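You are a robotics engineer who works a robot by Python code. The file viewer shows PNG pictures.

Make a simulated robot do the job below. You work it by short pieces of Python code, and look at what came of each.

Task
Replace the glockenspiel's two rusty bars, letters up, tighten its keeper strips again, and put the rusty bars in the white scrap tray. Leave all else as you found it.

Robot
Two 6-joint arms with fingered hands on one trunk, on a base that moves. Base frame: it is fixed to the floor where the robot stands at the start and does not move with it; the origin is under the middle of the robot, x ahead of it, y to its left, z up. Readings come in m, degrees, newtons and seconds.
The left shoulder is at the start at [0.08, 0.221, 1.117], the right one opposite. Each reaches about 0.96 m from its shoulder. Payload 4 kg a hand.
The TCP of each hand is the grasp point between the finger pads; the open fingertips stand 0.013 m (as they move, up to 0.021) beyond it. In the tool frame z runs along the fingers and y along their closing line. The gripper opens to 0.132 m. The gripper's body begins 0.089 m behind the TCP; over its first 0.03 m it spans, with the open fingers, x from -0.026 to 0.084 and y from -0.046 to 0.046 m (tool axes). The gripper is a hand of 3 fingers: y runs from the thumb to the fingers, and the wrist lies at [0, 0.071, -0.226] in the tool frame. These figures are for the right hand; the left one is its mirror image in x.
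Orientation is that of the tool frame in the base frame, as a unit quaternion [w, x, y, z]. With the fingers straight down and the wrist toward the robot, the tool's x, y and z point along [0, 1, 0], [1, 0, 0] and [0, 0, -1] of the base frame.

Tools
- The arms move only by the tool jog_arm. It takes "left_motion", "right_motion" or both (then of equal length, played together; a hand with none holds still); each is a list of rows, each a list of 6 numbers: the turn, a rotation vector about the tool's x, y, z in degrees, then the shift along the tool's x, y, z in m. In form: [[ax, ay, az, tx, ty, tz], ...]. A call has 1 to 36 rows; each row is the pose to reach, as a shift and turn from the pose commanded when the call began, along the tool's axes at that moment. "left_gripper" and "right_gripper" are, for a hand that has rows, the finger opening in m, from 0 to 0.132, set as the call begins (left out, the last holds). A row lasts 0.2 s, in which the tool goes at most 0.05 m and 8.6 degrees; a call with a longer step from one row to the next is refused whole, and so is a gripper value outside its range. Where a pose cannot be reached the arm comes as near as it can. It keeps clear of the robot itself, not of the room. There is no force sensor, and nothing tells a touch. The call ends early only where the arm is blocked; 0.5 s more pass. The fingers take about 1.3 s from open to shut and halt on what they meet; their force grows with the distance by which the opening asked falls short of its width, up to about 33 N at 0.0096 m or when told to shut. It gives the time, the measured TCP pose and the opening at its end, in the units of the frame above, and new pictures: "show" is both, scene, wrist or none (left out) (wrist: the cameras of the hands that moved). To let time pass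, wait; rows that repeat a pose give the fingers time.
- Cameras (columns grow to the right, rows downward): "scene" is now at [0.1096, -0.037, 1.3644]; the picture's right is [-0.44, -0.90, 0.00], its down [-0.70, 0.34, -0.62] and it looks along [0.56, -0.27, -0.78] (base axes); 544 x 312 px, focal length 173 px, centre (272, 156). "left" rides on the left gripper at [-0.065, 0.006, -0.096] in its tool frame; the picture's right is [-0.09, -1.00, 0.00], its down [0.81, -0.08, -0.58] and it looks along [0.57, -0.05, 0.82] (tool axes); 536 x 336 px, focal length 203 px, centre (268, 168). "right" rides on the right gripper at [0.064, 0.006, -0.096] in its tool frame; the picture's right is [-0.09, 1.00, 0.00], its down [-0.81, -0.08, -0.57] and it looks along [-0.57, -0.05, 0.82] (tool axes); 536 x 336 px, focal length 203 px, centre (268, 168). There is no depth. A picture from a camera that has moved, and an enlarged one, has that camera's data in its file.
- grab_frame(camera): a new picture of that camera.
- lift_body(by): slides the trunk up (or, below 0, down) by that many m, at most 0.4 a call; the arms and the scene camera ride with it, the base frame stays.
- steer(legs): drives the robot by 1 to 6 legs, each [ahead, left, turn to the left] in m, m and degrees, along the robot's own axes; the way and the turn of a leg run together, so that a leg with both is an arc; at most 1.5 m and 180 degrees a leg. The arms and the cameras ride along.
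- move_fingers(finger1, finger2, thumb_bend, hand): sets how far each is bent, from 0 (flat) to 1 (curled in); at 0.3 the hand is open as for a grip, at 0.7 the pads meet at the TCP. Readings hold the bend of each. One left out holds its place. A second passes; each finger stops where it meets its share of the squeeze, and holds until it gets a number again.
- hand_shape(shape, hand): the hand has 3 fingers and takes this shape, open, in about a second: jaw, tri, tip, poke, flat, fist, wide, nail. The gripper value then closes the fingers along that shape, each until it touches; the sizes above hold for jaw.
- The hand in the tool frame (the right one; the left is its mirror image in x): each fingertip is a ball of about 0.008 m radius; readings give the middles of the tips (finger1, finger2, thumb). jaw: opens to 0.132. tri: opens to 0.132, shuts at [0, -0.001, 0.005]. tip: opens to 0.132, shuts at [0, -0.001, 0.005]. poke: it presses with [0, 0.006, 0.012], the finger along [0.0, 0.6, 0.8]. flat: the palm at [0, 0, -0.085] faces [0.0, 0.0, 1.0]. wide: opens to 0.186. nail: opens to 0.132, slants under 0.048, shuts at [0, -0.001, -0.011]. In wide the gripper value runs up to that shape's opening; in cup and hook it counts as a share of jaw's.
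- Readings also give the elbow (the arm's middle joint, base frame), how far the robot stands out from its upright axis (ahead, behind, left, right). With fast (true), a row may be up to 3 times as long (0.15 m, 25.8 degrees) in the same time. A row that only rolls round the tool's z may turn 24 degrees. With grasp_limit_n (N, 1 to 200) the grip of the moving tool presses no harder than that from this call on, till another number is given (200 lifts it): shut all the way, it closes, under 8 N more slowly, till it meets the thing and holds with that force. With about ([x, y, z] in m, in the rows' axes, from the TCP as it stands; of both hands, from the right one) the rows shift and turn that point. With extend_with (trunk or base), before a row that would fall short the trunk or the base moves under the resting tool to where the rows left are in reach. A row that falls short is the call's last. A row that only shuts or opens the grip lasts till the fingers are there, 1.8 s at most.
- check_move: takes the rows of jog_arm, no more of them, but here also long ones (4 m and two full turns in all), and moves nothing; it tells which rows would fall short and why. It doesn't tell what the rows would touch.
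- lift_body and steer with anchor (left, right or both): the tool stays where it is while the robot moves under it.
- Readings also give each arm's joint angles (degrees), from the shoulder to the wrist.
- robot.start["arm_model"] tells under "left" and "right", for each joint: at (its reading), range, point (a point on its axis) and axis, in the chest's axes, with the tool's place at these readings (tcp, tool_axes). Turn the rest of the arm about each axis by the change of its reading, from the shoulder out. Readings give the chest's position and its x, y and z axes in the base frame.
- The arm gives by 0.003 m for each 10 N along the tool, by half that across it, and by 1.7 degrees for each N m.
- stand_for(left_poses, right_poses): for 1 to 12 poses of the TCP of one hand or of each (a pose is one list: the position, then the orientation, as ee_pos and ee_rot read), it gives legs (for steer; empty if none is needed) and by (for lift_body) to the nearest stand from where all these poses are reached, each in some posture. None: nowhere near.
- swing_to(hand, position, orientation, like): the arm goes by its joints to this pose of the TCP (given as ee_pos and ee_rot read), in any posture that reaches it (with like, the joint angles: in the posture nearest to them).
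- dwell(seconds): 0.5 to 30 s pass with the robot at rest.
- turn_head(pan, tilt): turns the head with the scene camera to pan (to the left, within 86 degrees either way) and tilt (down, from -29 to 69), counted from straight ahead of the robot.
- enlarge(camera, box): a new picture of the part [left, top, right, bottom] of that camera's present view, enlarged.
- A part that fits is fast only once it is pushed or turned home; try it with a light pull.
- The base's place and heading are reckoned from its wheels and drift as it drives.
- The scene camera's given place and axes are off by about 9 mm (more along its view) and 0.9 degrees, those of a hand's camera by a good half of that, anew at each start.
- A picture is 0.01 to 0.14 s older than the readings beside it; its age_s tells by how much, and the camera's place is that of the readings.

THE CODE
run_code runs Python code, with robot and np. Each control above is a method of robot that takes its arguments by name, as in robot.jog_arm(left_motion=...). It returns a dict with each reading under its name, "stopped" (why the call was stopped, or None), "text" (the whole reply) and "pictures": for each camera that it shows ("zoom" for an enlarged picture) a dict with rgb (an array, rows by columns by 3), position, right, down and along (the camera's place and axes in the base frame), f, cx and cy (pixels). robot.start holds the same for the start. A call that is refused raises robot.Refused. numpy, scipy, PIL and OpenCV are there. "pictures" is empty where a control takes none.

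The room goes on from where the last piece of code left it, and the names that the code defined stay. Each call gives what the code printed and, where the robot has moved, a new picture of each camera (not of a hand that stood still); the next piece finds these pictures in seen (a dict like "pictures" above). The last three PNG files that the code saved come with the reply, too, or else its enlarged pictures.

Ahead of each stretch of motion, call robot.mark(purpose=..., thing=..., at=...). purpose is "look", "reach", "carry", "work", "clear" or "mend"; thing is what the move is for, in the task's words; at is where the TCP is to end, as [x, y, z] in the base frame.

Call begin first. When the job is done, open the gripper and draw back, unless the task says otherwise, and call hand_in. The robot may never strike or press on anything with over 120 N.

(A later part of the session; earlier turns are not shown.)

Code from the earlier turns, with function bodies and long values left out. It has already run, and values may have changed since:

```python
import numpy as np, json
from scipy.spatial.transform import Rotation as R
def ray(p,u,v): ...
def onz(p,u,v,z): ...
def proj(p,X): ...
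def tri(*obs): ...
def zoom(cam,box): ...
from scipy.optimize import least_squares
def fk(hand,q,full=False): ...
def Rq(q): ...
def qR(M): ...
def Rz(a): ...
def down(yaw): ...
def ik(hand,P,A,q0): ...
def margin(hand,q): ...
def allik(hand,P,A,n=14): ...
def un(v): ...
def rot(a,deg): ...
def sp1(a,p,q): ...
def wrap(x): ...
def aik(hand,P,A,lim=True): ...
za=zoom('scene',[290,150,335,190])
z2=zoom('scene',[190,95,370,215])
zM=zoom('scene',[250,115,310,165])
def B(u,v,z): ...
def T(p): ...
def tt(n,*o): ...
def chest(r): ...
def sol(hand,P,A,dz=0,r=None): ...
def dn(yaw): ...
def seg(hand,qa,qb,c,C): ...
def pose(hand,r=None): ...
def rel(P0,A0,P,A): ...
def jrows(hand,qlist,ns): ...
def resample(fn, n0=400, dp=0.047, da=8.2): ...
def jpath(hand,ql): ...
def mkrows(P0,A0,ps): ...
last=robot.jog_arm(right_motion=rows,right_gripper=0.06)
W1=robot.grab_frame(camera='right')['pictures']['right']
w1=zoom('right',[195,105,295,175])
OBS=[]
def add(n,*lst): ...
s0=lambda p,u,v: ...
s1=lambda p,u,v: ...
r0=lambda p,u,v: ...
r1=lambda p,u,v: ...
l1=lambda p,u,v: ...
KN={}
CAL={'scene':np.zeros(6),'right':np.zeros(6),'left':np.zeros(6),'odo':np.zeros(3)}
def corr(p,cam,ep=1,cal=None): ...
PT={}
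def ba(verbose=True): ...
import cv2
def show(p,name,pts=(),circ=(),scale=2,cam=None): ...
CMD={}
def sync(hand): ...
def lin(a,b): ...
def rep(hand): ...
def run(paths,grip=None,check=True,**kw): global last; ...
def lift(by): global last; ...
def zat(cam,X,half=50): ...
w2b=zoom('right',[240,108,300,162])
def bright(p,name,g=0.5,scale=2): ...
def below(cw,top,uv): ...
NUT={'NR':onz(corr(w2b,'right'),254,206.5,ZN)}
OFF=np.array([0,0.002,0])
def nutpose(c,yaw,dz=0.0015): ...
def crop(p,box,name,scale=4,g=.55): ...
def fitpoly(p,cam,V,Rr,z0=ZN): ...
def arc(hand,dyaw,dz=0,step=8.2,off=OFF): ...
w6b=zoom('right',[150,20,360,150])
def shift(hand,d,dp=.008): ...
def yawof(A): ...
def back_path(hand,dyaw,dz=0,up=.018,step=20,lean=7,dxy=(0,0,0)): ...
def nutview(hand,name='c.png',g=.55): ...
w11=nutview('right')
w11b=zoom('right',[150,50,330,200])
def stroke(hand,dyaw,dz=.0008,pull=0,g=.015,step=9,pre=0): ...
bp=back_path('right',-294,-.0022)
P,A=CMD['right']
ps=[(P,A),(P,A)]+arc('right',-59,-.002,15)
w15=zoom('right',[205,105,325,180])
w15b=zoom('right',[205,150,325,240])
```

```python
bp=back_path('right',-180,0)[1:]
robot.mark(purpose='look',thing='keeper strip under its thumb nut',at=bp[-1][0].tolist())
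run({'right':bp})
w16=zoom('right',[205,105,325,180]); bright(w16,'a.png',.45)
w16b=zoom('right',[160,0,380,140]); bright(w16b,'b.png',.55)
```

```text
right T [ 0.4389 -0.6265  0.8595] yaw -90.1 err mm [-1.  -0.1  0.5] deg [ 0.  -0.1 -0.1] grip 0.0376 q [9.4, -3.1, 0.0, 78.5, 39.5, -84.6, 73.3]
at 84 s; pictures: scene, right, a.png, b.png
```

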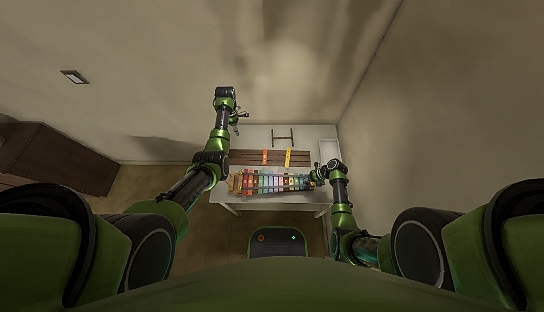

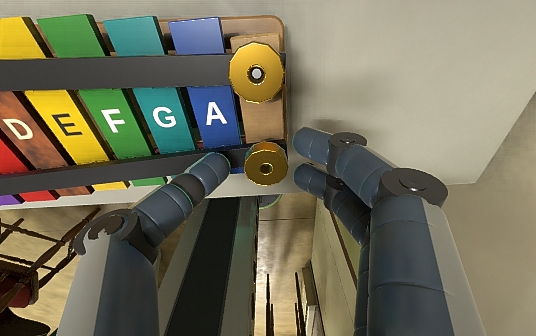

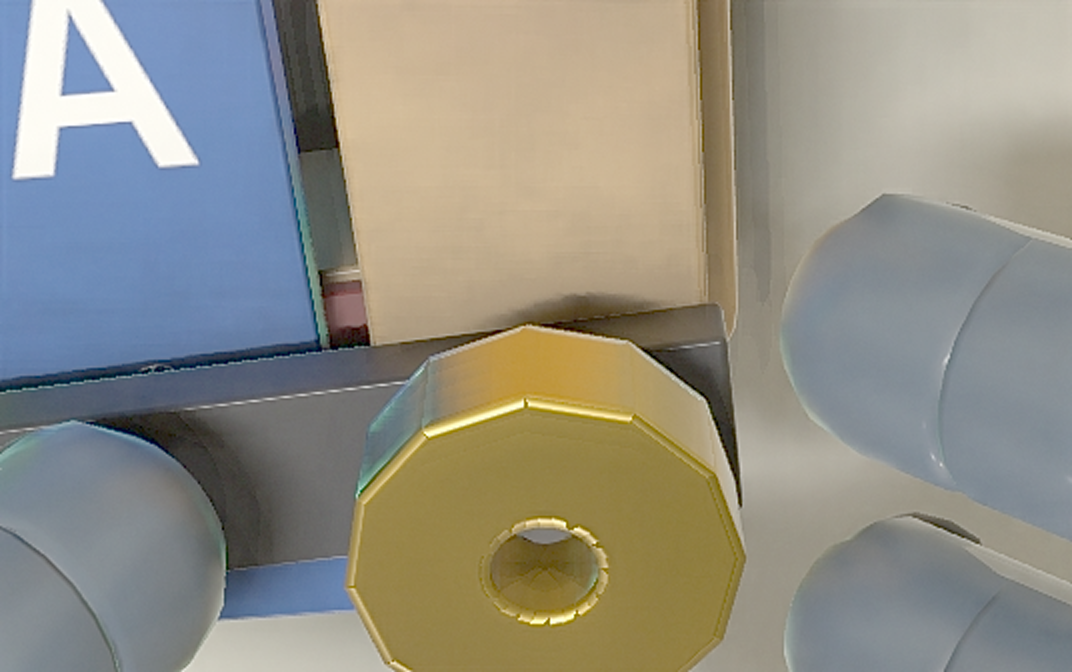

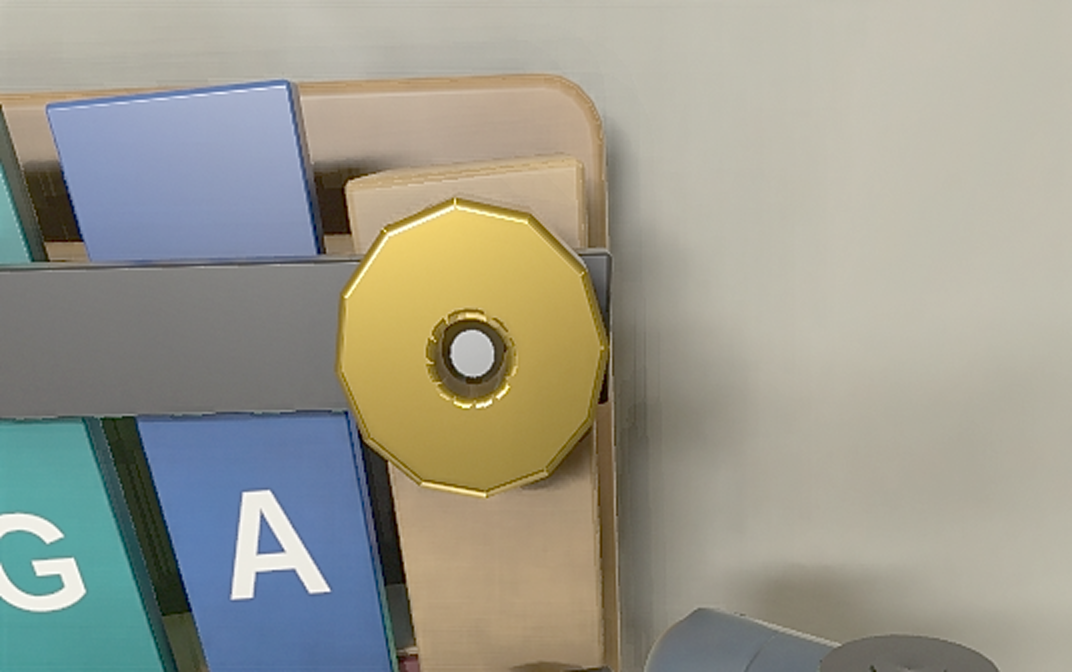

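```python
robot.mark(purpose='work',thing='keeper strip thumb nut (near right): unscrew',at=CMD['right'][0].tolist())
run({'right':arc('right',-58,0,20)})
stroke('right',300,pull=.002,step=12)
w17=nutview('right')
```

```text
right T [ 0.4389 -0.6275  0.8611] yaw -148.1 err mm [-2.6 -0.2  2.1] deg [ 0.2 -0.1 -0.1] grip 0.0376 q [4.9, -12.4, 0.0, 87.5, 32.6, -45.9, 126.0] 
right T [ 0.4398 -0.6293  0.863 ] yaw 152.2 err mm [-1.8 -0.   1.2] deg [-0.1 -0.4  0.2] grip 0.0195 q [-9.2, -12.6, 0.0, 88.0, -32.7, -46.1, -126.1] 
[[0.0123, 0.015, 0.0034], [-0.0125, 0.0153, 0.0044], [-0.0001, -0.0164, 0.0031]]
at 93 s; pictures: scene, right, c.png
```

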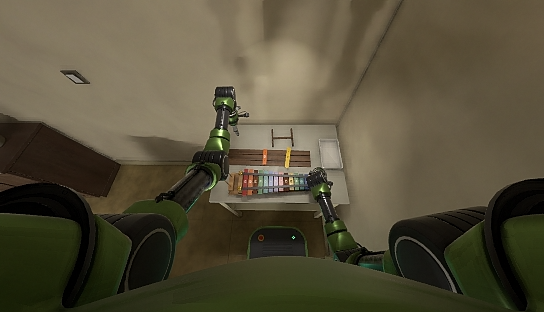

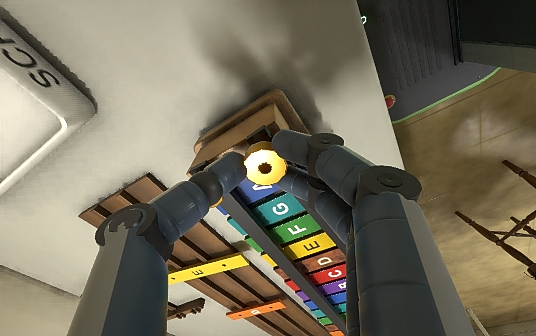

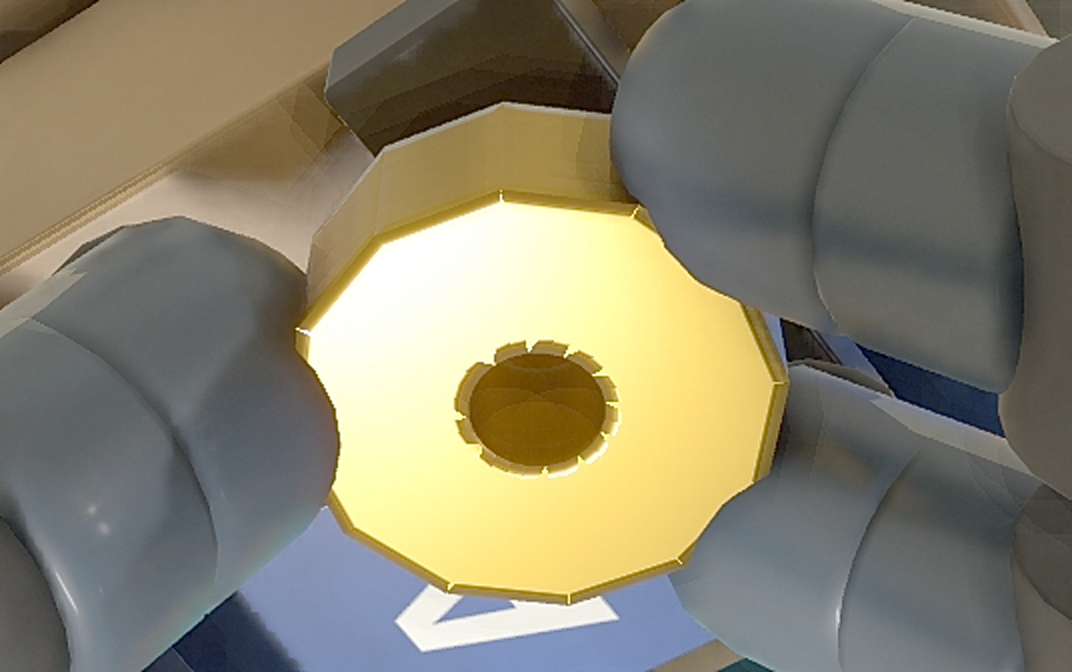

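```python
SAVE={'NR_free':CMD['right']}
robot.mark(purpose='carry',thing='keeper strip thumb nut (near right)',at=(CMD['right'][0]+[0,0,.025]).tolist())
run({'right':shift('right',[0,0,.004],.002)})
if pose('right')[0][2]-CMD['right'][0][2]>-.001:
    run({'right':shift('right',[0,0,.024],.006)})
w18=zoom('right',[195,80,335,200]); bright(w18,'a.png',.55)
```

```text
right T [ 0.4399 -0.6309  0.8661] yaw 152.0 err mm [-1.7 -1.6  0.3] deg [-0.1 -0.4  0. ] grip 0.0195 q [-9.2, -12.8, 0.0, 88.9, -32.4, -46.7, -126.5] 
right T [ 0.4409 -0.6299  0.8905] yaw 152.0 err mm [-0.7 -0.6  0.7] deg [-0.   0.3  0. ] grip 0.0195 q [-9.3, -13.7, 0.0, 94.0, -30.2, -50.8, -129.7]
at 95 s; pictures: scene, right, a.png
```

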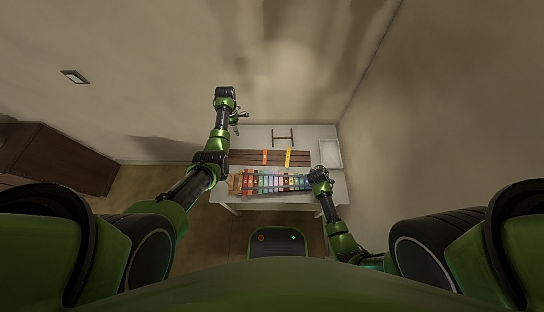

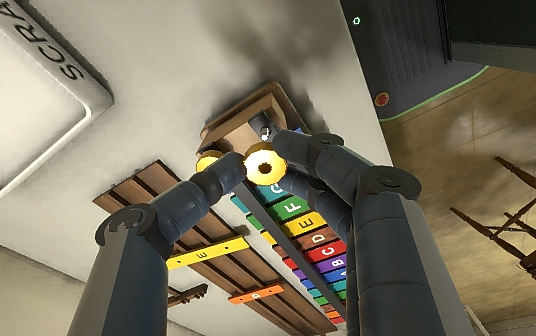

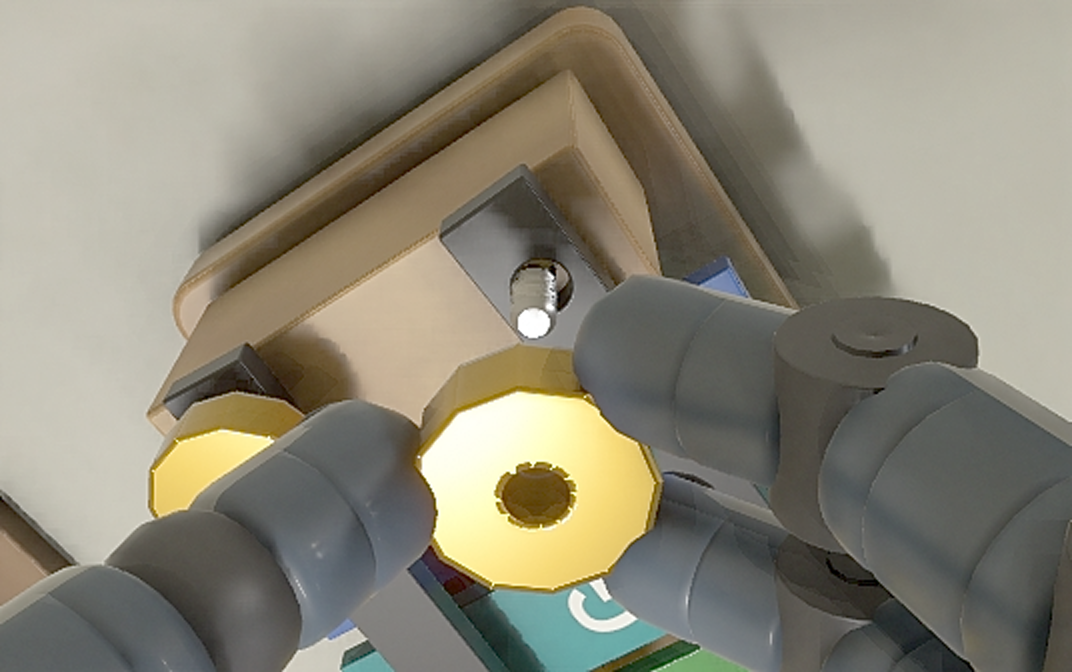

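```python
def full(p,cam='right'):
    q=dict(p); q.update(f=203.1,cx=268.,cy=168.); return corr(q,cam)
for z in(.775,.78,.785,.79):
    print(z,'front',T(onz(full(w16),230,196,z))[:2],T(onz(full(w16),478,183,z))[:2],T(onz(full(w18),354,0,z))[:2],T(onz(full(w18),393,122,z))[:2],T(onz(full(w1),398,0,z))[:2],T(onz(full(w1),255,312,z))[:2],T(onz(corr(z2,'scene'),468,272,z))[:2],T(onz(corr(z2,'scene'),74,269,z))[:2])
w19=zoom('right',[80,140,260,290]); bright(w19,'a.png',.7)
w19b=zoom('right',[0,0,140,180]); bright(w19b,'b.png',.9)
```

```text
0.775 front [ 0.3457 -0.5782] [ 0.3396 -0.86  ] [ 0.3337 -0.6599] [ 0.3328 -0.5379] [ 0.344  -0.7753] [ 0.3504 -0.0357] [ 0.3442 -0.8506] [ 0.3575 -0.0014]
0.78 front [ 0.3501 -0.5798] [ 0.3443 -0.8537] [ 0.3354 -0.6604] [ 0.3345 -0.5414] [ 0.3464 -0.7743] [ 0.3527 -0.0493] [ 0.3431 -0.8483] [ 0.3563 -0.0035]
0.785 front [ 0.3546 -0.5814] [ 0.3489 -0.8473] [ 0.337  -0.6609] [ 0.3361 -0.5448] [ 0.3488 -0.7734] [ 0.3549 -0.063 ] [ 0.342  -0.8461] [ 0.3551 -0.0056]
0.79 front [ 0.3591 -0.583 ] [ 0.3535 -0.841 ] [ 0.3386 -0.6615] [ 0.3378 -0.5483] [ 0.3511 -0.7724] [ 0.3571 -0.0767] [ 0.3408 -0.8438] [ 0.3539 -0.0077]
at 95 s; pictures: a.png, b.png
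```

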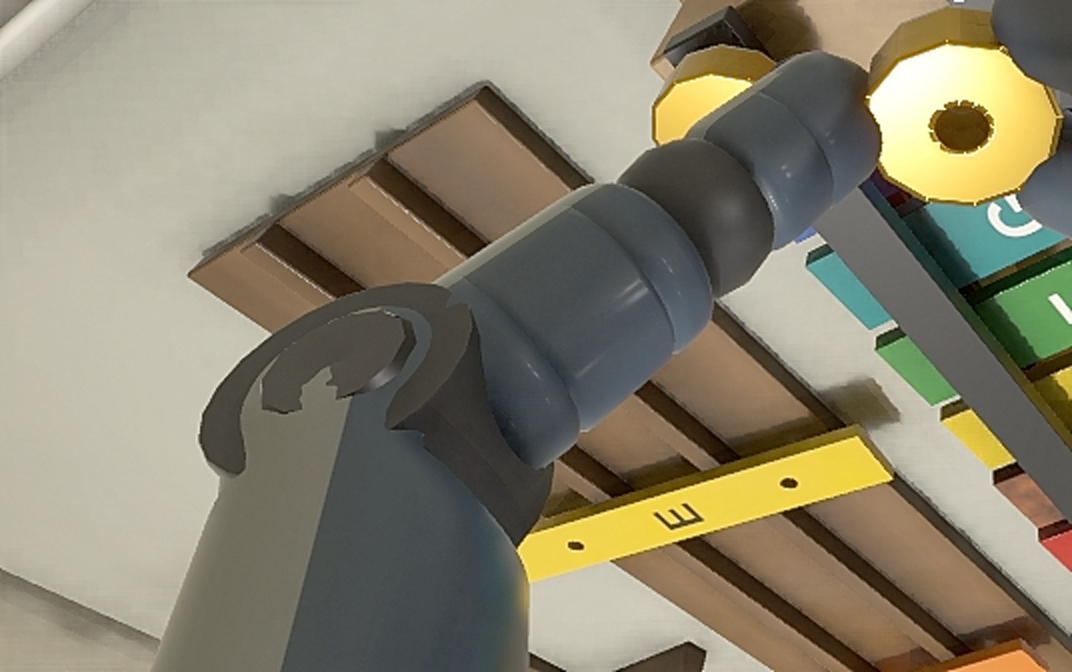

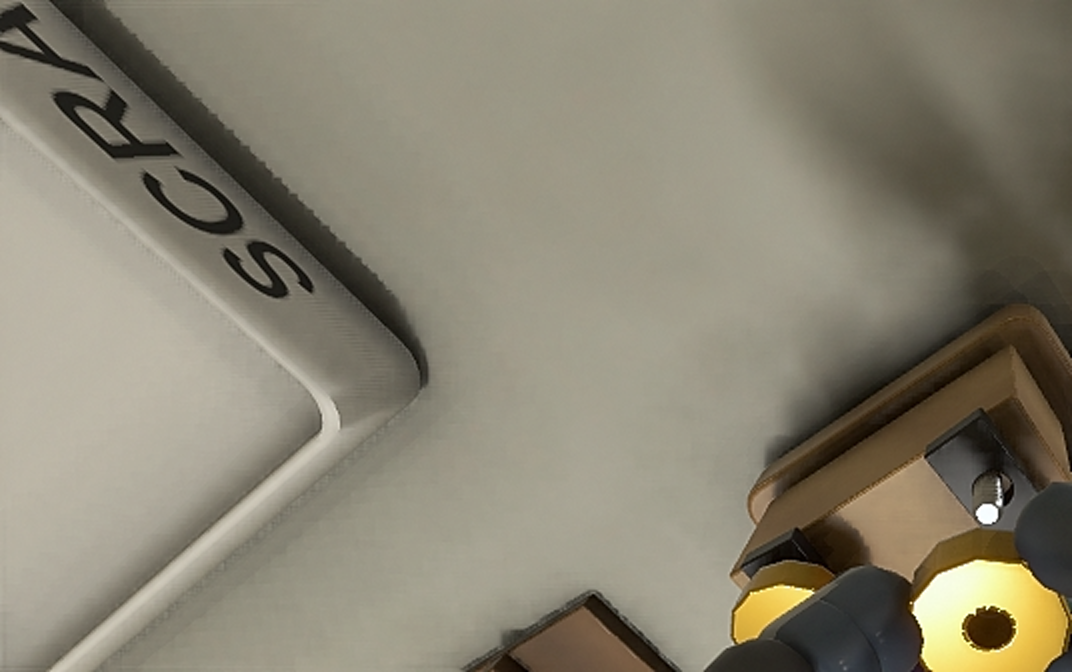

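```python
def raw(p):
    q=dict(p); q.update(f=203.1,cx=268.,cy=168.); return q
h2=lambda p,u,v,cam='right':(p,cam,1,u/2-.25,v/2-.25)
add('FR',h2(w6b,859,352),h2(w11b,274,341),h2(w15b,579,532),h2(w16b,472,357))
add('Atri',h2(w6b,477,345),h2(w16b,268,536),h2(w1,502,532))
add('nEn',h2(w19,788,483)); add('nEf',h2(w19,575,545))
add('NRs',h2(w18,533,323),h2(w2b,506,389),h2(w1,760,451))
add('rackRN',h2(w19,485,91),r1(W1,154,88),s1(zM,479,284),s0(za,209,62))
add('rackRF',h2(w19,190,274),r1(W1,34,59),s1(zM,473,182))
add('stripNRc',h2(w18,441,238),h2(w2b,505,57),h2(w1,714,279),h2(w16,726,343),h2(w11,555,20))
add('stripNRd',h2(w18,527,184),h2(w2b,720,163),h2(w1,845,296),h2(w15,330,358),h2(w11,782,124))
OBS[:]=[o for o in OBS if not(o[0]=='kf1')]
POFF={}
def pkey(p): return tuple(np.round(np.r_[p['position'],p['along']],5))
def ba(verbose=True,only=None):
    names=sorted({o[0] for o in OBS if o[0] not in KN}); keys=sorted({pkey(o[1]) for o in OBS})
    X0=[PT[n] if n in PT else tri(*[(corr(p,c,e),u,v) for m,p,c,e,u,v in OBS if m==n])[0] for n in names]
    nk=len(keys); ki=np.array([keys.index(pkey(o[1])) for o in OBS]); isK=np.array([o[0] in KN for o in OBS])
    ni=np.array([names.index(o[0]) if o[0] not in KN else 0 for o in OBS]); KX=np.array([KN.get(o[0],np.zeros(3)) for o in OBS])
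    M0=np.array([np.array([o[1]['right'],o[1]['down'],o[1]['along']]).T for o in OBS]); C0=np.array([o[1]['position'] for o in OBS])
    ci=np.array([['scene','right','left'].index(o[2]) for o in OBS]); ep=np.array([o[3] for o in OBS])
    F=np.array([o[1]['f'] for o in OBS]); uv=np.array([[o[4]+.5-o[1]['cx'],o[5]+.5-o[1]['cy']] for o in OBS]); sg=np.hypot(1.2,F*.0010)
    def f(x):
        cal=x[:18].reshape(3,6); od=x[18:21]; po=x[21:21+6*nk].reshape(-1,6); X=x[21+6*nk:].reshape(-1,3)
        pos=C0+np.einsum('nij,nj->ni',M0,cal[ci,3:]); M=M0@R.from_rotvec(cal[:,:3]).as_matrix()[ci]
        pk=po[ki]*(~isK)[:,None]; pos=pos+pk[:,3:]; M=R.from_rotvec(pk[:,:3]).as_matrix()@M
        Q=Rz(np.degrees(od[2])); m=ep==0; pos[m]=pos[m]@Q.T+[od[0],od[1],0]; M[m]=Q@M[m]
        d=np.einsum('nij,ni->nj',M,np.where(isK[:,None],KX,X[ni])-pos)
        res=(d[:,:2]/d[:,2:]*F[:,None]-uv)/sg[:,None]
        return np.r_[res.ravel(),cal[0]/([.012]*3+[.007,.007,.01]),(cal[1:]/([.0055]*3+[.003,.003,.004])).ravel(),od/[.01,.01,.015],(po/([.002]*3+[.0007]*3)).ravel()]
    s=least_squares(f,np.r_[CAL['scene'],CAL['right'],CAL['left'],CAL['odo'],np.zeros(6*nk),np.ravel(X0)],loss='soft_l1',x_scale=.01)
    x=s.x; CAL.update(scene=x[:6],right=x[6:12],left=x[12:18],odo=x[18:21]); PT.update(zip(names,x[21+6*nk:].reshape(-1,3)))
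    sd=np.sqrt(np.diag(np.linalg.inv(s.jac.T@s.jac)))[21+6*nk:].reshape(-1,3)
    if verbose:
        print('rms',np.sqrt(np.mean(s.fun**2)),CAL)
        for n,d in zip(names,sd):
            if only is None or n in only: print(n,T(PT[n]),d)
        for o,e in zip(OBS,s.fun[:2*len(OBS)].reshape(-1,2)):
            if np.abs(e).max()>2.2: print('  out',o[0],o[2],o[4:],e)
ba()
for z in(.77,.775,.78,.785):
    print(z,'front',T(onz(full(w16),230,196,z))[:2],T(onz(full(w16),478,183,z))[:2],T(onz(full(w18),354,0,z))[:2],T(onz(full(w18),393,122,z))[:2],T(onz(full(w1),398,0,z))[:2],T(onz(corr(z2,'scene'),468,272,z))[:2])
```

```text
rms 0.5455307299209317 {'scene': array([-0.012 , -0.0204,  0.0143, -0.0077, -0.0057, -0.0145]), 'right': array([ 0.0079,  0.0051, -0.0026,  0.0027, -0.0022,  0.0019]), 'left': array([-0.,  0.,  0.,  0.,  0.,  0.]), 'odo': array([ 0.0064,  0.0015, -0.0077])}
Ahi [ 0.4619 -0.5995  0.8336] [0.0005 0.0008 0.0014]
Atri [ 0.4645 -0.5993  0.8315] [0.0006 0.0006 0.0016]
C [ 0.466  -0.228   0.8328] [0.0019 0.0024 0.0019]
Dhi [ 0.4642 -0.4756  0.8323] [0.0009 0.0012 0.0013]
E [ 0.4655 -0.2897  0.8326] [0.0016 0.0019 0.0017]
Ehi [ 0.4636 -0.507   0.8322] [0.0008 0.0011 0.0013]
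F [ 0.4656 -0.3202  0.8321] [0.0015 0.0018 0.0016]
FL [ 0.5147 -0.1998  0.8574] [0.0019 0.0026 0.0019]
FR [ 0.487  -0.6287  0.855 ] [0.0004 0.0005 0.0008]
G [ 0.465  -0.3518  0.8325] [0.0013 0.0017 0.0016]
NL [ 0.4176 -0.1989  0.8575] [0.002  0.0025 0.0019]
NR [ 0.4386 -0.6283  0.8559] [0.0005 0.0006 0.0012]
NRs [ 0.4391 -0.629   0.8543] [0.0005 0.0006 0.0013]
mal1 [ 0.4963 -0.1386  0.9911] [0.0044 0.0031 0.0052]
mal2 [ 0.4327 -0.138   0.9928] [0.0042 0.0031 0.0056]
nDf [ 0.6829 -0.3442  0.8003] [0.0033 0.0022 0.0038]
nDn [ 0.6168 -0.3412  0.8023] [0.0016 0.002  0.0018]
nE [ 0.6409 -0.4968  0.8033] [0.0012 0.0016 0.0016]
nEf [ 0.6845 -0.5031  0.8022] [0.0015 0.0017 0.0017]
nEn [ 0.5986 -0.4897  0.8024] [0.0011 0.0015 0.0016]
rackRF [ 0.6922 -0.6498  0.7901] [0.0027 0.0015 0.0026]
rackRN [ 0.5765 -0.6442  0.7846] [0.0016 0.0011 0.0023]
stripNRc [ 0.4459 -0.6412  0.8423] [0.0005 0.0004 0.001 ]
stripNRd [ 0.4322 -0.6416  0.8412] [0.0004 0.0004 0.0009]
  out stripNRc right (362.75, 171.25) [ 0.298  -2.7301]
0.77 front [ 0.3416 -0.576 ] [ 0.3345 -0.8644] [ 0.3323 -0.6589] [ 0.3321 -0.5344] [ 0.3416 -0.7755] [ 0.3438 -0.8517]
0.775 front [ 0.3461 -0.5776] [ 0.3392 -0.8581] [ 0.3339 -0.6594] [ 0.3338 -0.5378] [ 0.344  -0.7745] [ 0.3427 -0.8494]
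0.78 front [ 0.3505 -0.5793] [ 0.3438 -0.8518] [ 0.3356 -0.6599] [ 0.3354 -0.5413] [ 0.3463 -0.7736] [ 0.3415 -0.8472]
0.785 front [ 0.3549 -0.5809] [ 0.3484 -0.8455] [ 0.3372 -0.6604] [ 0.3371 -0.5447] [ 0.3487 -0.7726] [ 0.3404 -0.8449]
at 95 s; pictures: none, as the robot has not moved
```

```python
def poly(pts,rad=.02):
    # rounded polyline -> dense points
    pts=[np.array(p,float) for p in pts]; out=[pts[0]]
    for a,b,c_ in zip(pts[:-2],pts[1:-1],pts[2:]):
        r_=min(rad,np.linalg.norm(b-a)*.5,np.linalg.norm(c_-b)*.5); p=b+un(a-b)*r_; q=b+un(c_-b)*r_
        out+=[(1-t)**2*p+2*t*(1-t)*b+t*t*q for t in np.linspace(0,1,12)]
    out.append(pts[-1]); out=np.array(out); s=np.r_[0,np.cumsum(np.linalg.norm(np.diff(out,axis=0),axis=1)+1e-9)]
    return (lambda t:np.array([np.interp(t*s[-1],s,out[:,i]) for i in range(3)])),s[-1]
def via(hand,pts,Afn=None,win=(0,1),rad=.02,dp=.04,slow0=0,slow1=0,dslow=.008,da=8.2,start=None):
    # pts: base-frame points after the present one; Afn(s) orientation for s in 0..1, played over the part win of the way
    P0,A0=start or CMD[hand]; fn,L=poly([P0]+list(pts),rad); n0=600; ts=np.linspace(0,1,n0+1)
    if Afn is None: Afn=lambda s:A0
    elif isinstance(Afn,np.ndarray): Afn=(lambda g:(lambda s:g(s)[1]))(lin((P0,A0),(P0,Afn)))
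    ps=lambda t:(fn(t),Afn(float(np.clip((t-win[0])/(win[1]-win[0]),0,1))))
    As=[ps(t)[1] for t in ts]; cost=[0]
    for i in range(n0):
        d=ts[i]*L; lim=dp
        if slow0: lim=min(lim,dslow+max(0,d-slow0)*.9)
        if slow1: lim=min(lim,dslow+max(0,L-d-slow1)*.9)
        ang=np.degrees(np.arccos(np.clip((np.trace(As[i].T@As[i+1])-1)/2,-1,1)))
        cost.append(cost[-1]+max(L/n0/lim,ang/da,1e-9))
    n=max(1,int(np.ceil(cost[-1])))
    return [ps(t) for t in np.interp(np.linspace(0,cost[-1],n+1)[1:],cost,ts)]
P,A=CMD['right']
PARK={'NR':(B(.44,-.715,.7965)-A@OFF,A)}
pk=PARK['NR'][0]
robot.mark(purpose='carry',thing='keeper strip thumb nut (near right)',at=pk.tolist())
run({'right':via('right',[np.r_[pk[:2],P[2]],pk],rad=.04,slow1=.008,dslow=.005)})
w20=zoom('right',[195,100,335,200]); bright(w20,'a.png',.8)
```

```text
right T [ 0.439  -0.7164  0.7981] yaw 152.0 err mm [-2.8 -0.5  1.6] deg [-0.   0.3  0. ] grip 0.0191 q [8.6, -7.6, 0.0, 71.6, -26.9, -28.3, -141.0]
at 97 s; pictures: scene, right, a.png
```

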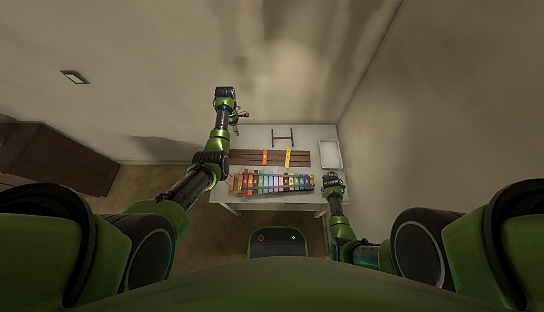

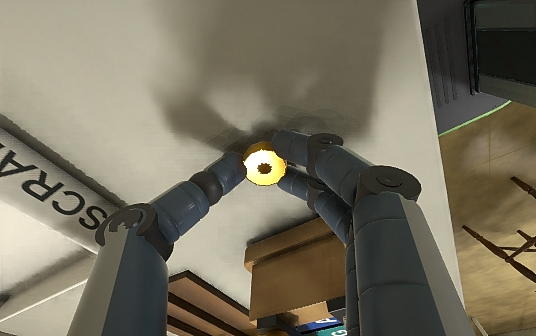

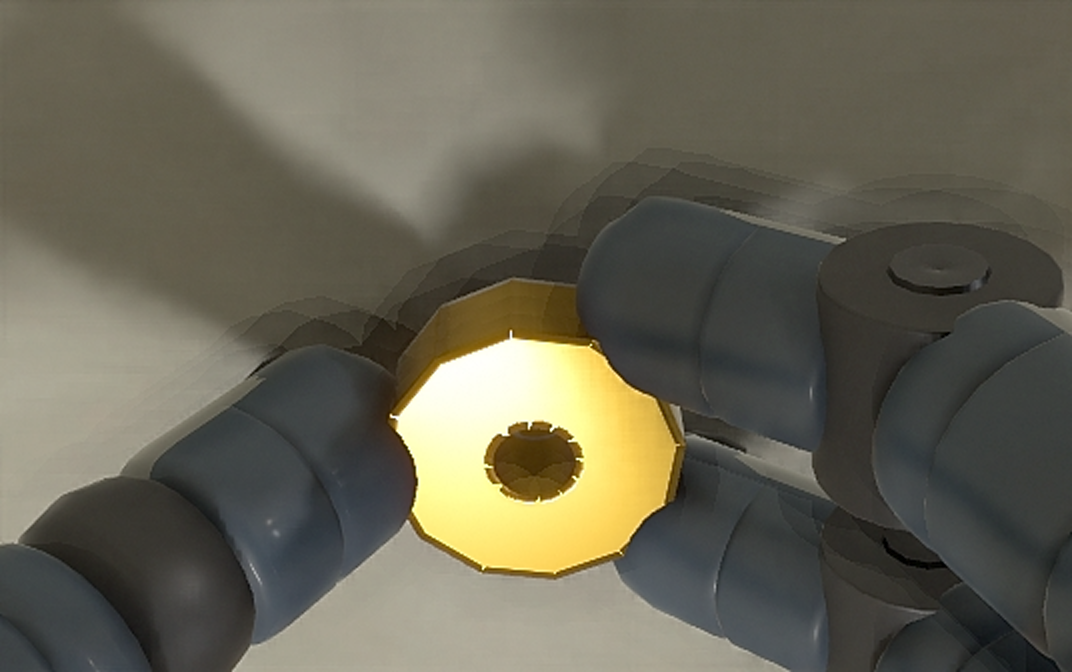

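```python
run({'right':shift('right',[0,0,-.003],.003)})
w21=zoom('right',[195,100,335,200]); bright(w21,'a.png',.8)
```

```text
right T [ 0.4394 -0.7169  0.7953] yaw 152.0 err mm [-2.4 -1.   1.8] deg [-0.   0.3  0. ] grip 0.0191 q [8.6, -7.3, 0.0, 70.6, -27.4, -27.7, -140.4]
at 98 s; pictures: scene, right, a.png
```

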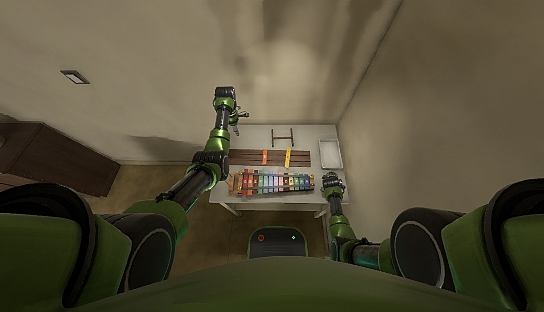

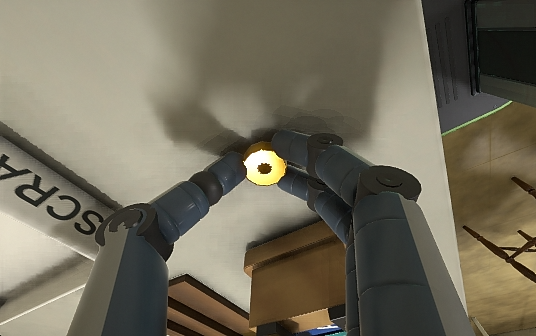

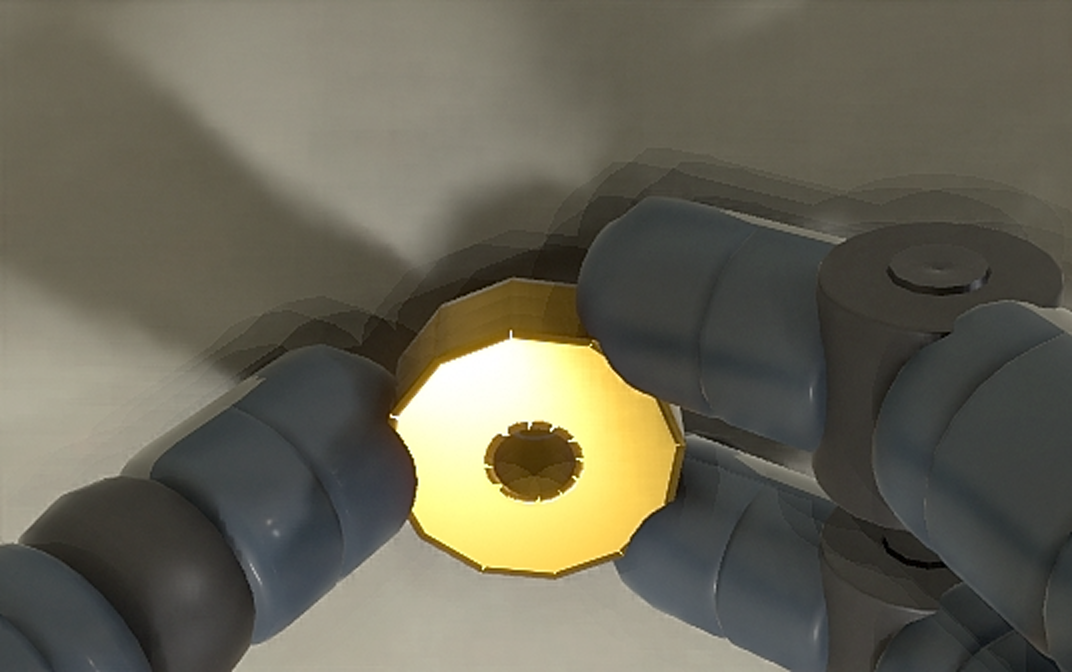

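```python
for z in(.765,.77,.775,.78):
    print(z,'front',T(onz(full(w16),230,196,z))[:2],T(onz(full(w21),421,0,z))[:2],T(onz(full(w21),464,300,z))[:2],T(onz(full(w18),354,0,z))[:2])
w22=zoom('right',[160,200,350,320]); bright(w22,'a.png',.6)
w22b=zoom('right',[380,0,536,200]); bright(w22b,'b.png',.8)
```

```text
0.765 front [ 0.3372 -0.5743] [ 0.3352 -0.7382] [ 0.3446 -0.3727] [ 0.3307 -0.6583]
0.77 front [ 0.3416 -0.576 ] [ 0.3379 -0.7394] [ 0.347  -0.3888] [ 0.3323 -0.6589]
0.775 front [ 0.3461 -0.5776] [ 0.3406 -0.7406] [ 0.3493 -0.4049] [ 0.3339 -0.6594]
0.78 front [ 0.3505 -0.5793] [ 0.3434 -0.7419] [ 0.3517 -0.421 ] [ 0.3356 -0.6599]
at 98 s; pictures: a.png, b.png
```

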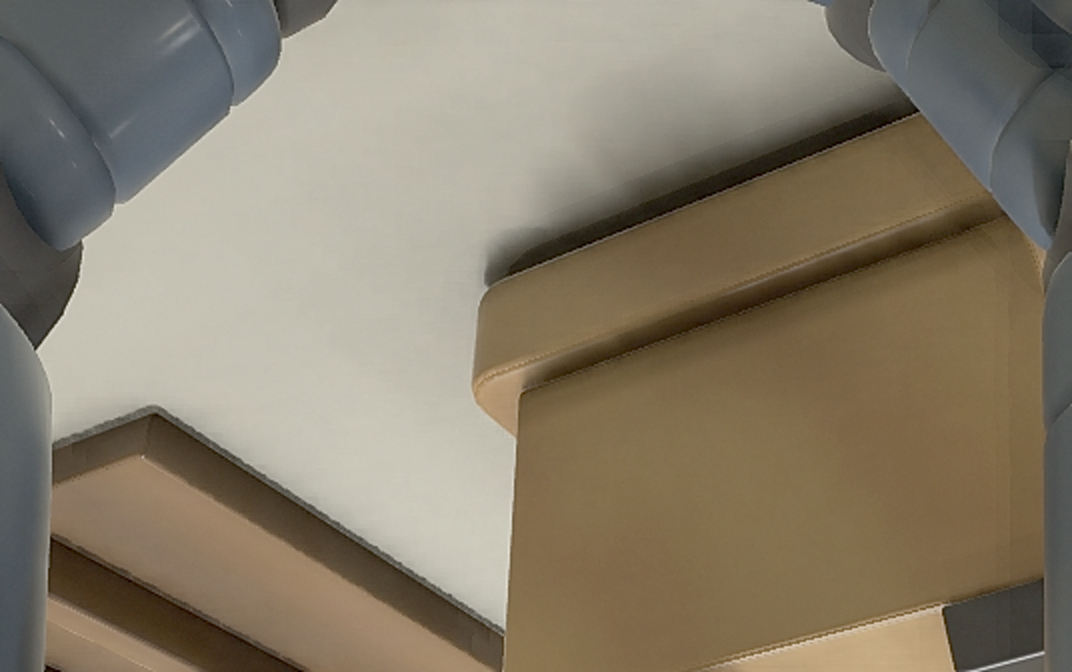

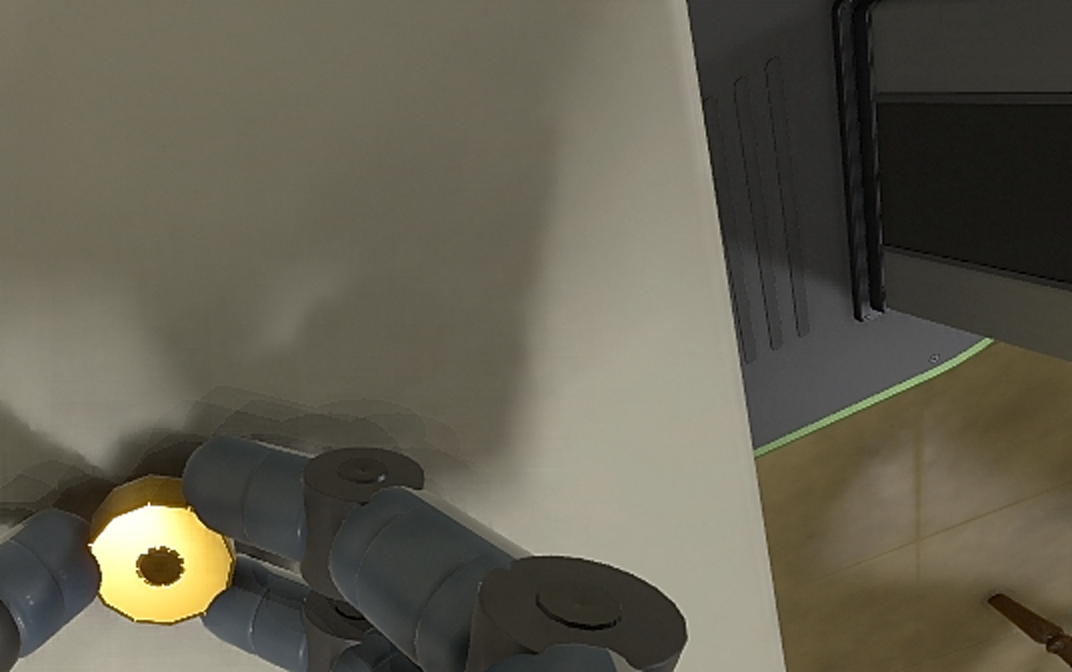

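```python
add('rackRN',h2(w22,146,456))
ba(only=['rackRN','rackRF'])
print(below(corr(w22,'right'),PT['rackRN'],[153/2,413/2]))
```

```text
rms 0.5507556532335928 {'scene': array([-0.0113, -0.0192,  0.0139, -0.0085, -0.0049, -0.0129]), 'right': array([ 0.0082,  0.0046, -0.0031,  0.0028, -0.0021,  0.002 ]), 'left': array([ 0., -0., -0., -0.,  0., -0.]), 'odo': array([ 0.0072,  0.0007, -0.0079])}
rackRF [ 0.6913 -0.6499  0.7914] [0.0027 0.0015 0.0026]
rackRN [ 0.5752 -0.6444  0.7878] [0.0013 0.0011 0.0016]
  out stripNRc right (362.75, 171.25) [ 0.3818 -2.5439]
  out stripNRd right (263.25, 91.75) [-0.4604 -2.3058]
(np.float64(0.005601044599780547), array([4.6326, 1.4776]))
at 98 s; pictures: none, as the robot has not moved
```

```python
run({'right':shift('right',[0,0,-.003],.003)})
w23=zoom('right',[195,100,335,200]); bright(w23,'a.png',.8)
w24=zoom('right',[160,200,350,320])
def imshift(a,b,box):
    g=lambda p:cv2.cvtColor(np.ascontiguousarray(p['rgb'][box[1]:box[3],box[0]:box[2]]),cv2.COLOR_RGB2GRAY).astype(np.float32)
    w=np.eye(2,3,dtype=np.float32); cv2.findTransformECC(g(a),g(b),w,cv2.MOTION_TRANSLATION,(3,100,1e-5),None,5); return w[:,2]
print(imshift(w22,w24,(220,60,450,300)))
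```

```text
right T [ 0.4402 -0.7159  0.793 ] yaw 152.0 err mm [-1.6  0.   2.5] deg [-0.1  0.2  0. ] grip 0.019 q [8.6, -7.0, 0.0, 69.9, -27.7, -27.4, -140.0] 
[2.5531 3.3674]
at 98 s; pictures: scene, a.png
```

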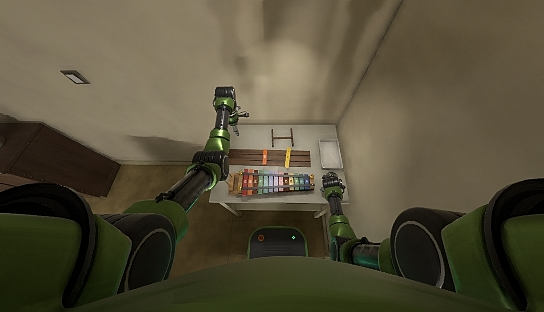

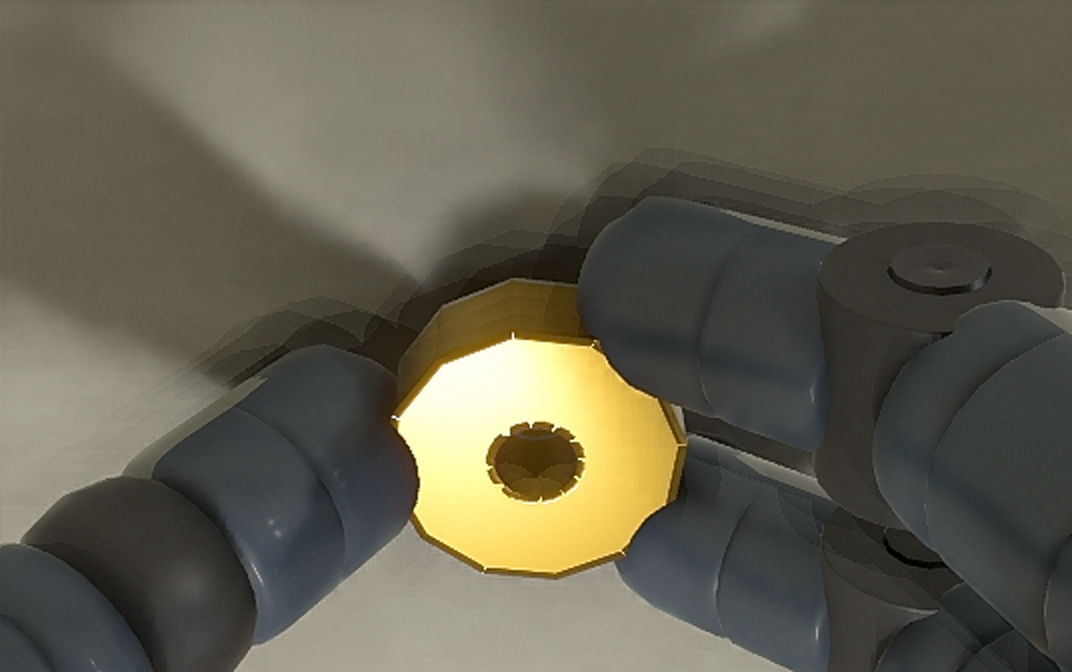

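```python
def yawfn(y0,y1,lean=7):
    def f(s):
        y=y0+(y1-y0)*s; k=np.cos(np.radians(np.clip(wrap(y),-90,90)))**2*min(1,4*s,4*(1-s))
        return rot(B(0,1,0),-lean*k)@dn(y)
    return f
PARK['NR']=(CMD['right'][0]+[0,0,.002],CMD['right'][1])
NUT['FR']=NUT['NR']+np.r_[(PT['FR']-PT['NR'])[:2],0]
P,A=CMD['right']; tp,tA=nutpose(NUT['FR'],-150,.0005)
robot.mark(purpose='clear',thing='keeper strip thumb nut (near right)',at=(P+[0,0,.03]).tolist())
ps=[(P+[0,0,.0015],A)]*2+[(P+[0,0,.008],A),(P+[0,0,.025],A)]
ps+=via('right',[np.r_[P[:2],.888],np.r_[tp[:2],.888],tp],yawfn(152,-150,10),win=(.05,.8),rad=.025,slow1=.012,dslow=.009,da=20,start=ps[-1])
robot.mark(purpose='reach',thing='keeper strip thumb nut (far right)',at=tp.tolist())
print(len(ps))
try: run({'right':ps},{'right':.036})
except robot.Refused as e:
    print(e); run({'right':ps},{'right':.036},fast=True)
w25=nutview('right'); s5=zoom('scene',[290,165,342,197])
```

```text
23
row 5 steps farther than a row can; nothing moved
right T [ 0.4879 -0.6292  0.8572] yaw -149.8 err mm [-1.9 -1.5  1.2] deg [0.  0.1 0.2] grip 0.036 q [4.1, -5.3, 0.0, 80.4, 31.2, -44.7, 129.0]
at 104 s; pictures: scene, right, c.png
```

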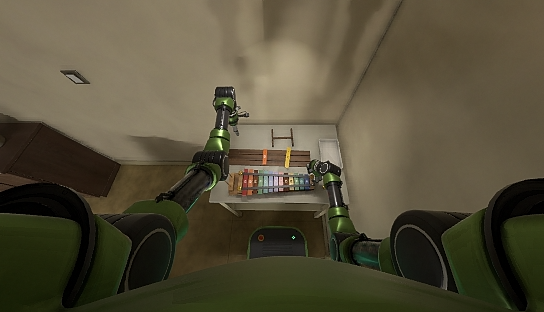

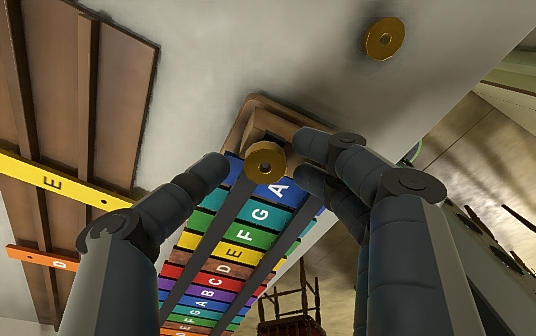

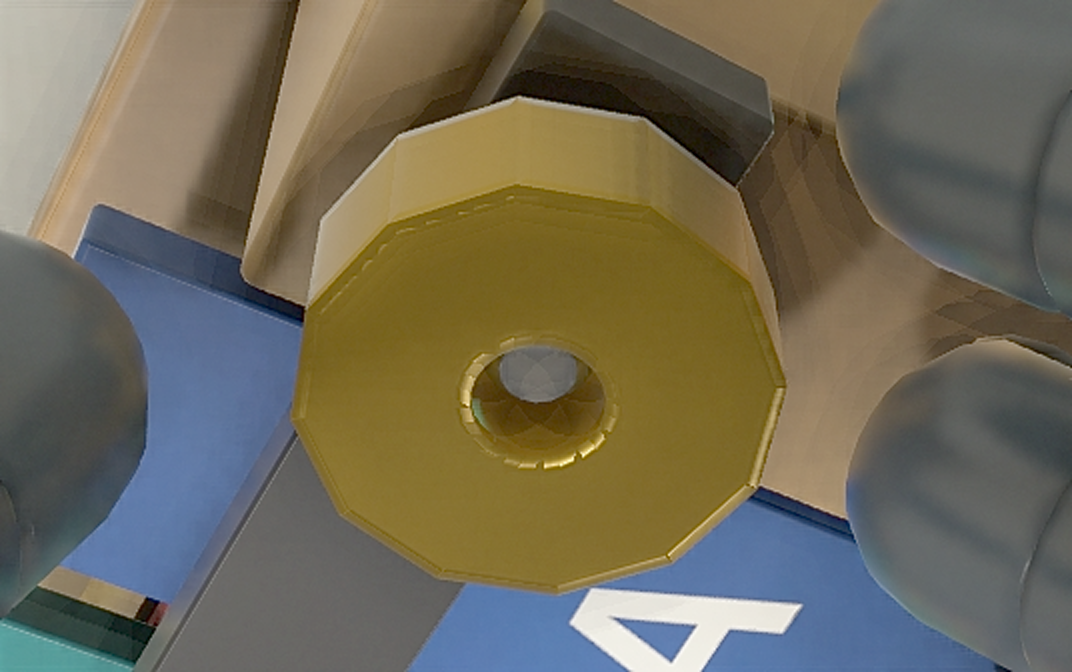

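```python
def back_low(hand,dyaw,dz=0,up=.003,step=20,lean=0):
    P0,A0=CMD[hand]; c=P0+A0@OFF; n=int(np.ceil(abs(dyaw)/step)); y0=yawof(A0); ps=[(P0,A0)]
    for s in np.linspace(0,1,n+1)[1:]:
        k=np.cos(np.radians(np.clip(wrap(y0+dyaw*s),-90,90)))**2
        A=rot(B(0,1,0),-lean*k)@Rz(dyaw*s)@A0; ps.append((c-A@OFF+[0,0,dz*s+up*min(1,6*s,6*(1-s))],A))
    return ps
def laterr(hand): return np.linalg.norm((pose(hand)[0]-CMD[hand][0]-B(-.0015,-.001,0)*(hand=='right'))[:2])
robot.mark(purpose='work',thing='keeper strip thumb nut (far right): unscrew',at=CMD['right'][0].tolist())
stroke('right',300,g=.0135,step=12); a1=nutview('right','a.png')
assert laterr('right')<.003
run({'right':back_low('right',-300,step=16)},{'right':.036})
stroke('right',300,step=12); a2=nutview('right','b.png')
```

```text
right T [ 0.4862 -0.6312  0.857 ] yaw 150.2 err mm [-3.6 -1.6  0.2] deg [-0.4  0.2  0.2] grip 0.0183 q [-8.3, -4.8, 0.0, 79.8, -33.3, -46.8, -125.1] 
[[0.0111, 0.0144, 0.0052], [-0.012, 0.0149, 0.0036], [-0.0006, -0.0153, 0.0028]]
right T [ 0.4874 -0.6275  0.8584] yaw -150.2 err mm [-2.3  0.2  1.6] deg [ 0.2 -0.1 -0.2] grip 0.0355 q [4.1, -5.2, 0.0, 80.2, 31.1, -44.4, 129.4] 
right T [ 0.4849 -0.6309  0.8578] yaw 150.0 err mm [-4.8 -1.2  0.2] deg [-0.6  0.4 -0. ] grip 0.0171 q [-8.4, -5.0, 0.0, 80.3, -33.4, -47.4, -125.0] 
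[[0.0121, 0.0159, 0.0059], [-0.0114, 0.0163, 0.0048], [-0.0003, -0.0158, 0.0028]]
at 122 s; pictures: scene, right, a.png, b.png
```

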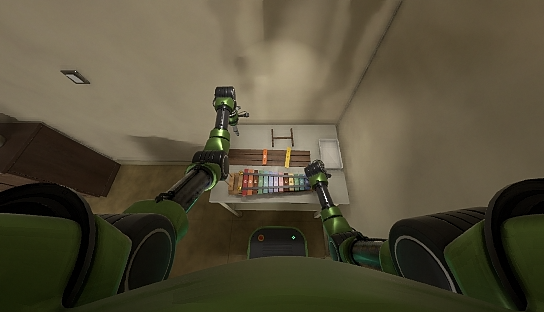

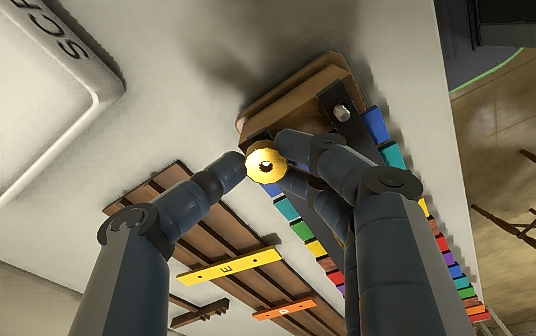

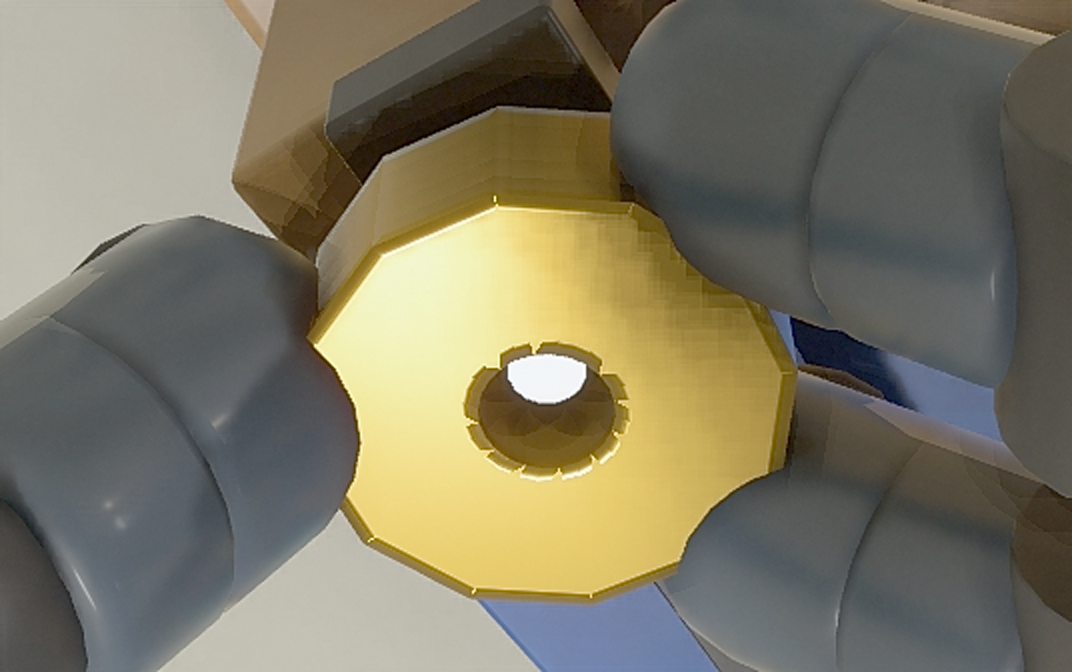

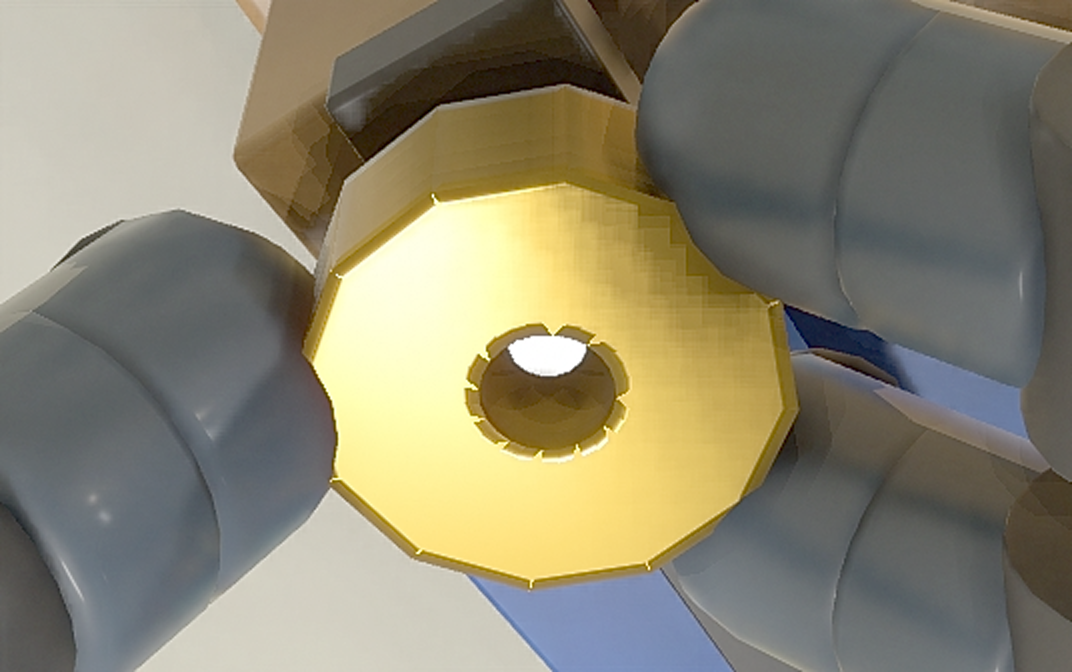

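```python
def cmdtips(hand):
    out=[]
    P,A=CMD[hand]
    for k in range(5):
        d=np.ones(3)*(k-2)*.0002
        ck=robot.check_move(**{hand+'_motion':[[0,0,0]+(A.T@d).tolist()]})
        out.append(np.array(ck[hand+' fingertips at the last pose, as now bent (base frame)'])-d)
    t=np.mean(out,0); mine=np.array([P+A@np.array(x) for x in last[hand+'_fingertips']])
    return np.round(np.array([T(x) for x in (t-mine)])*1000,1)
run({'right':[CMD['right']]},{'right':.036})
a1=nutview('right','a.png'); print(cmdtips('right'))
```

```text
right T [ 0.4889 -0.6305  0.8594] yaw 149.9 err mm [-0.8 -0.8  1.8] deg [-0.3 -0.  -0.1] grip 0.0377 q [-8.3, -5.0, 0.0, 80.2, -33.6, -46.8, -124.6] 
[[-1.4 -0.8  0.2]
 [-1.3 -0.8  1.3]
 [-1.3  0.   0.7]]
at 123 s; pictures: scene, right, a.png
```

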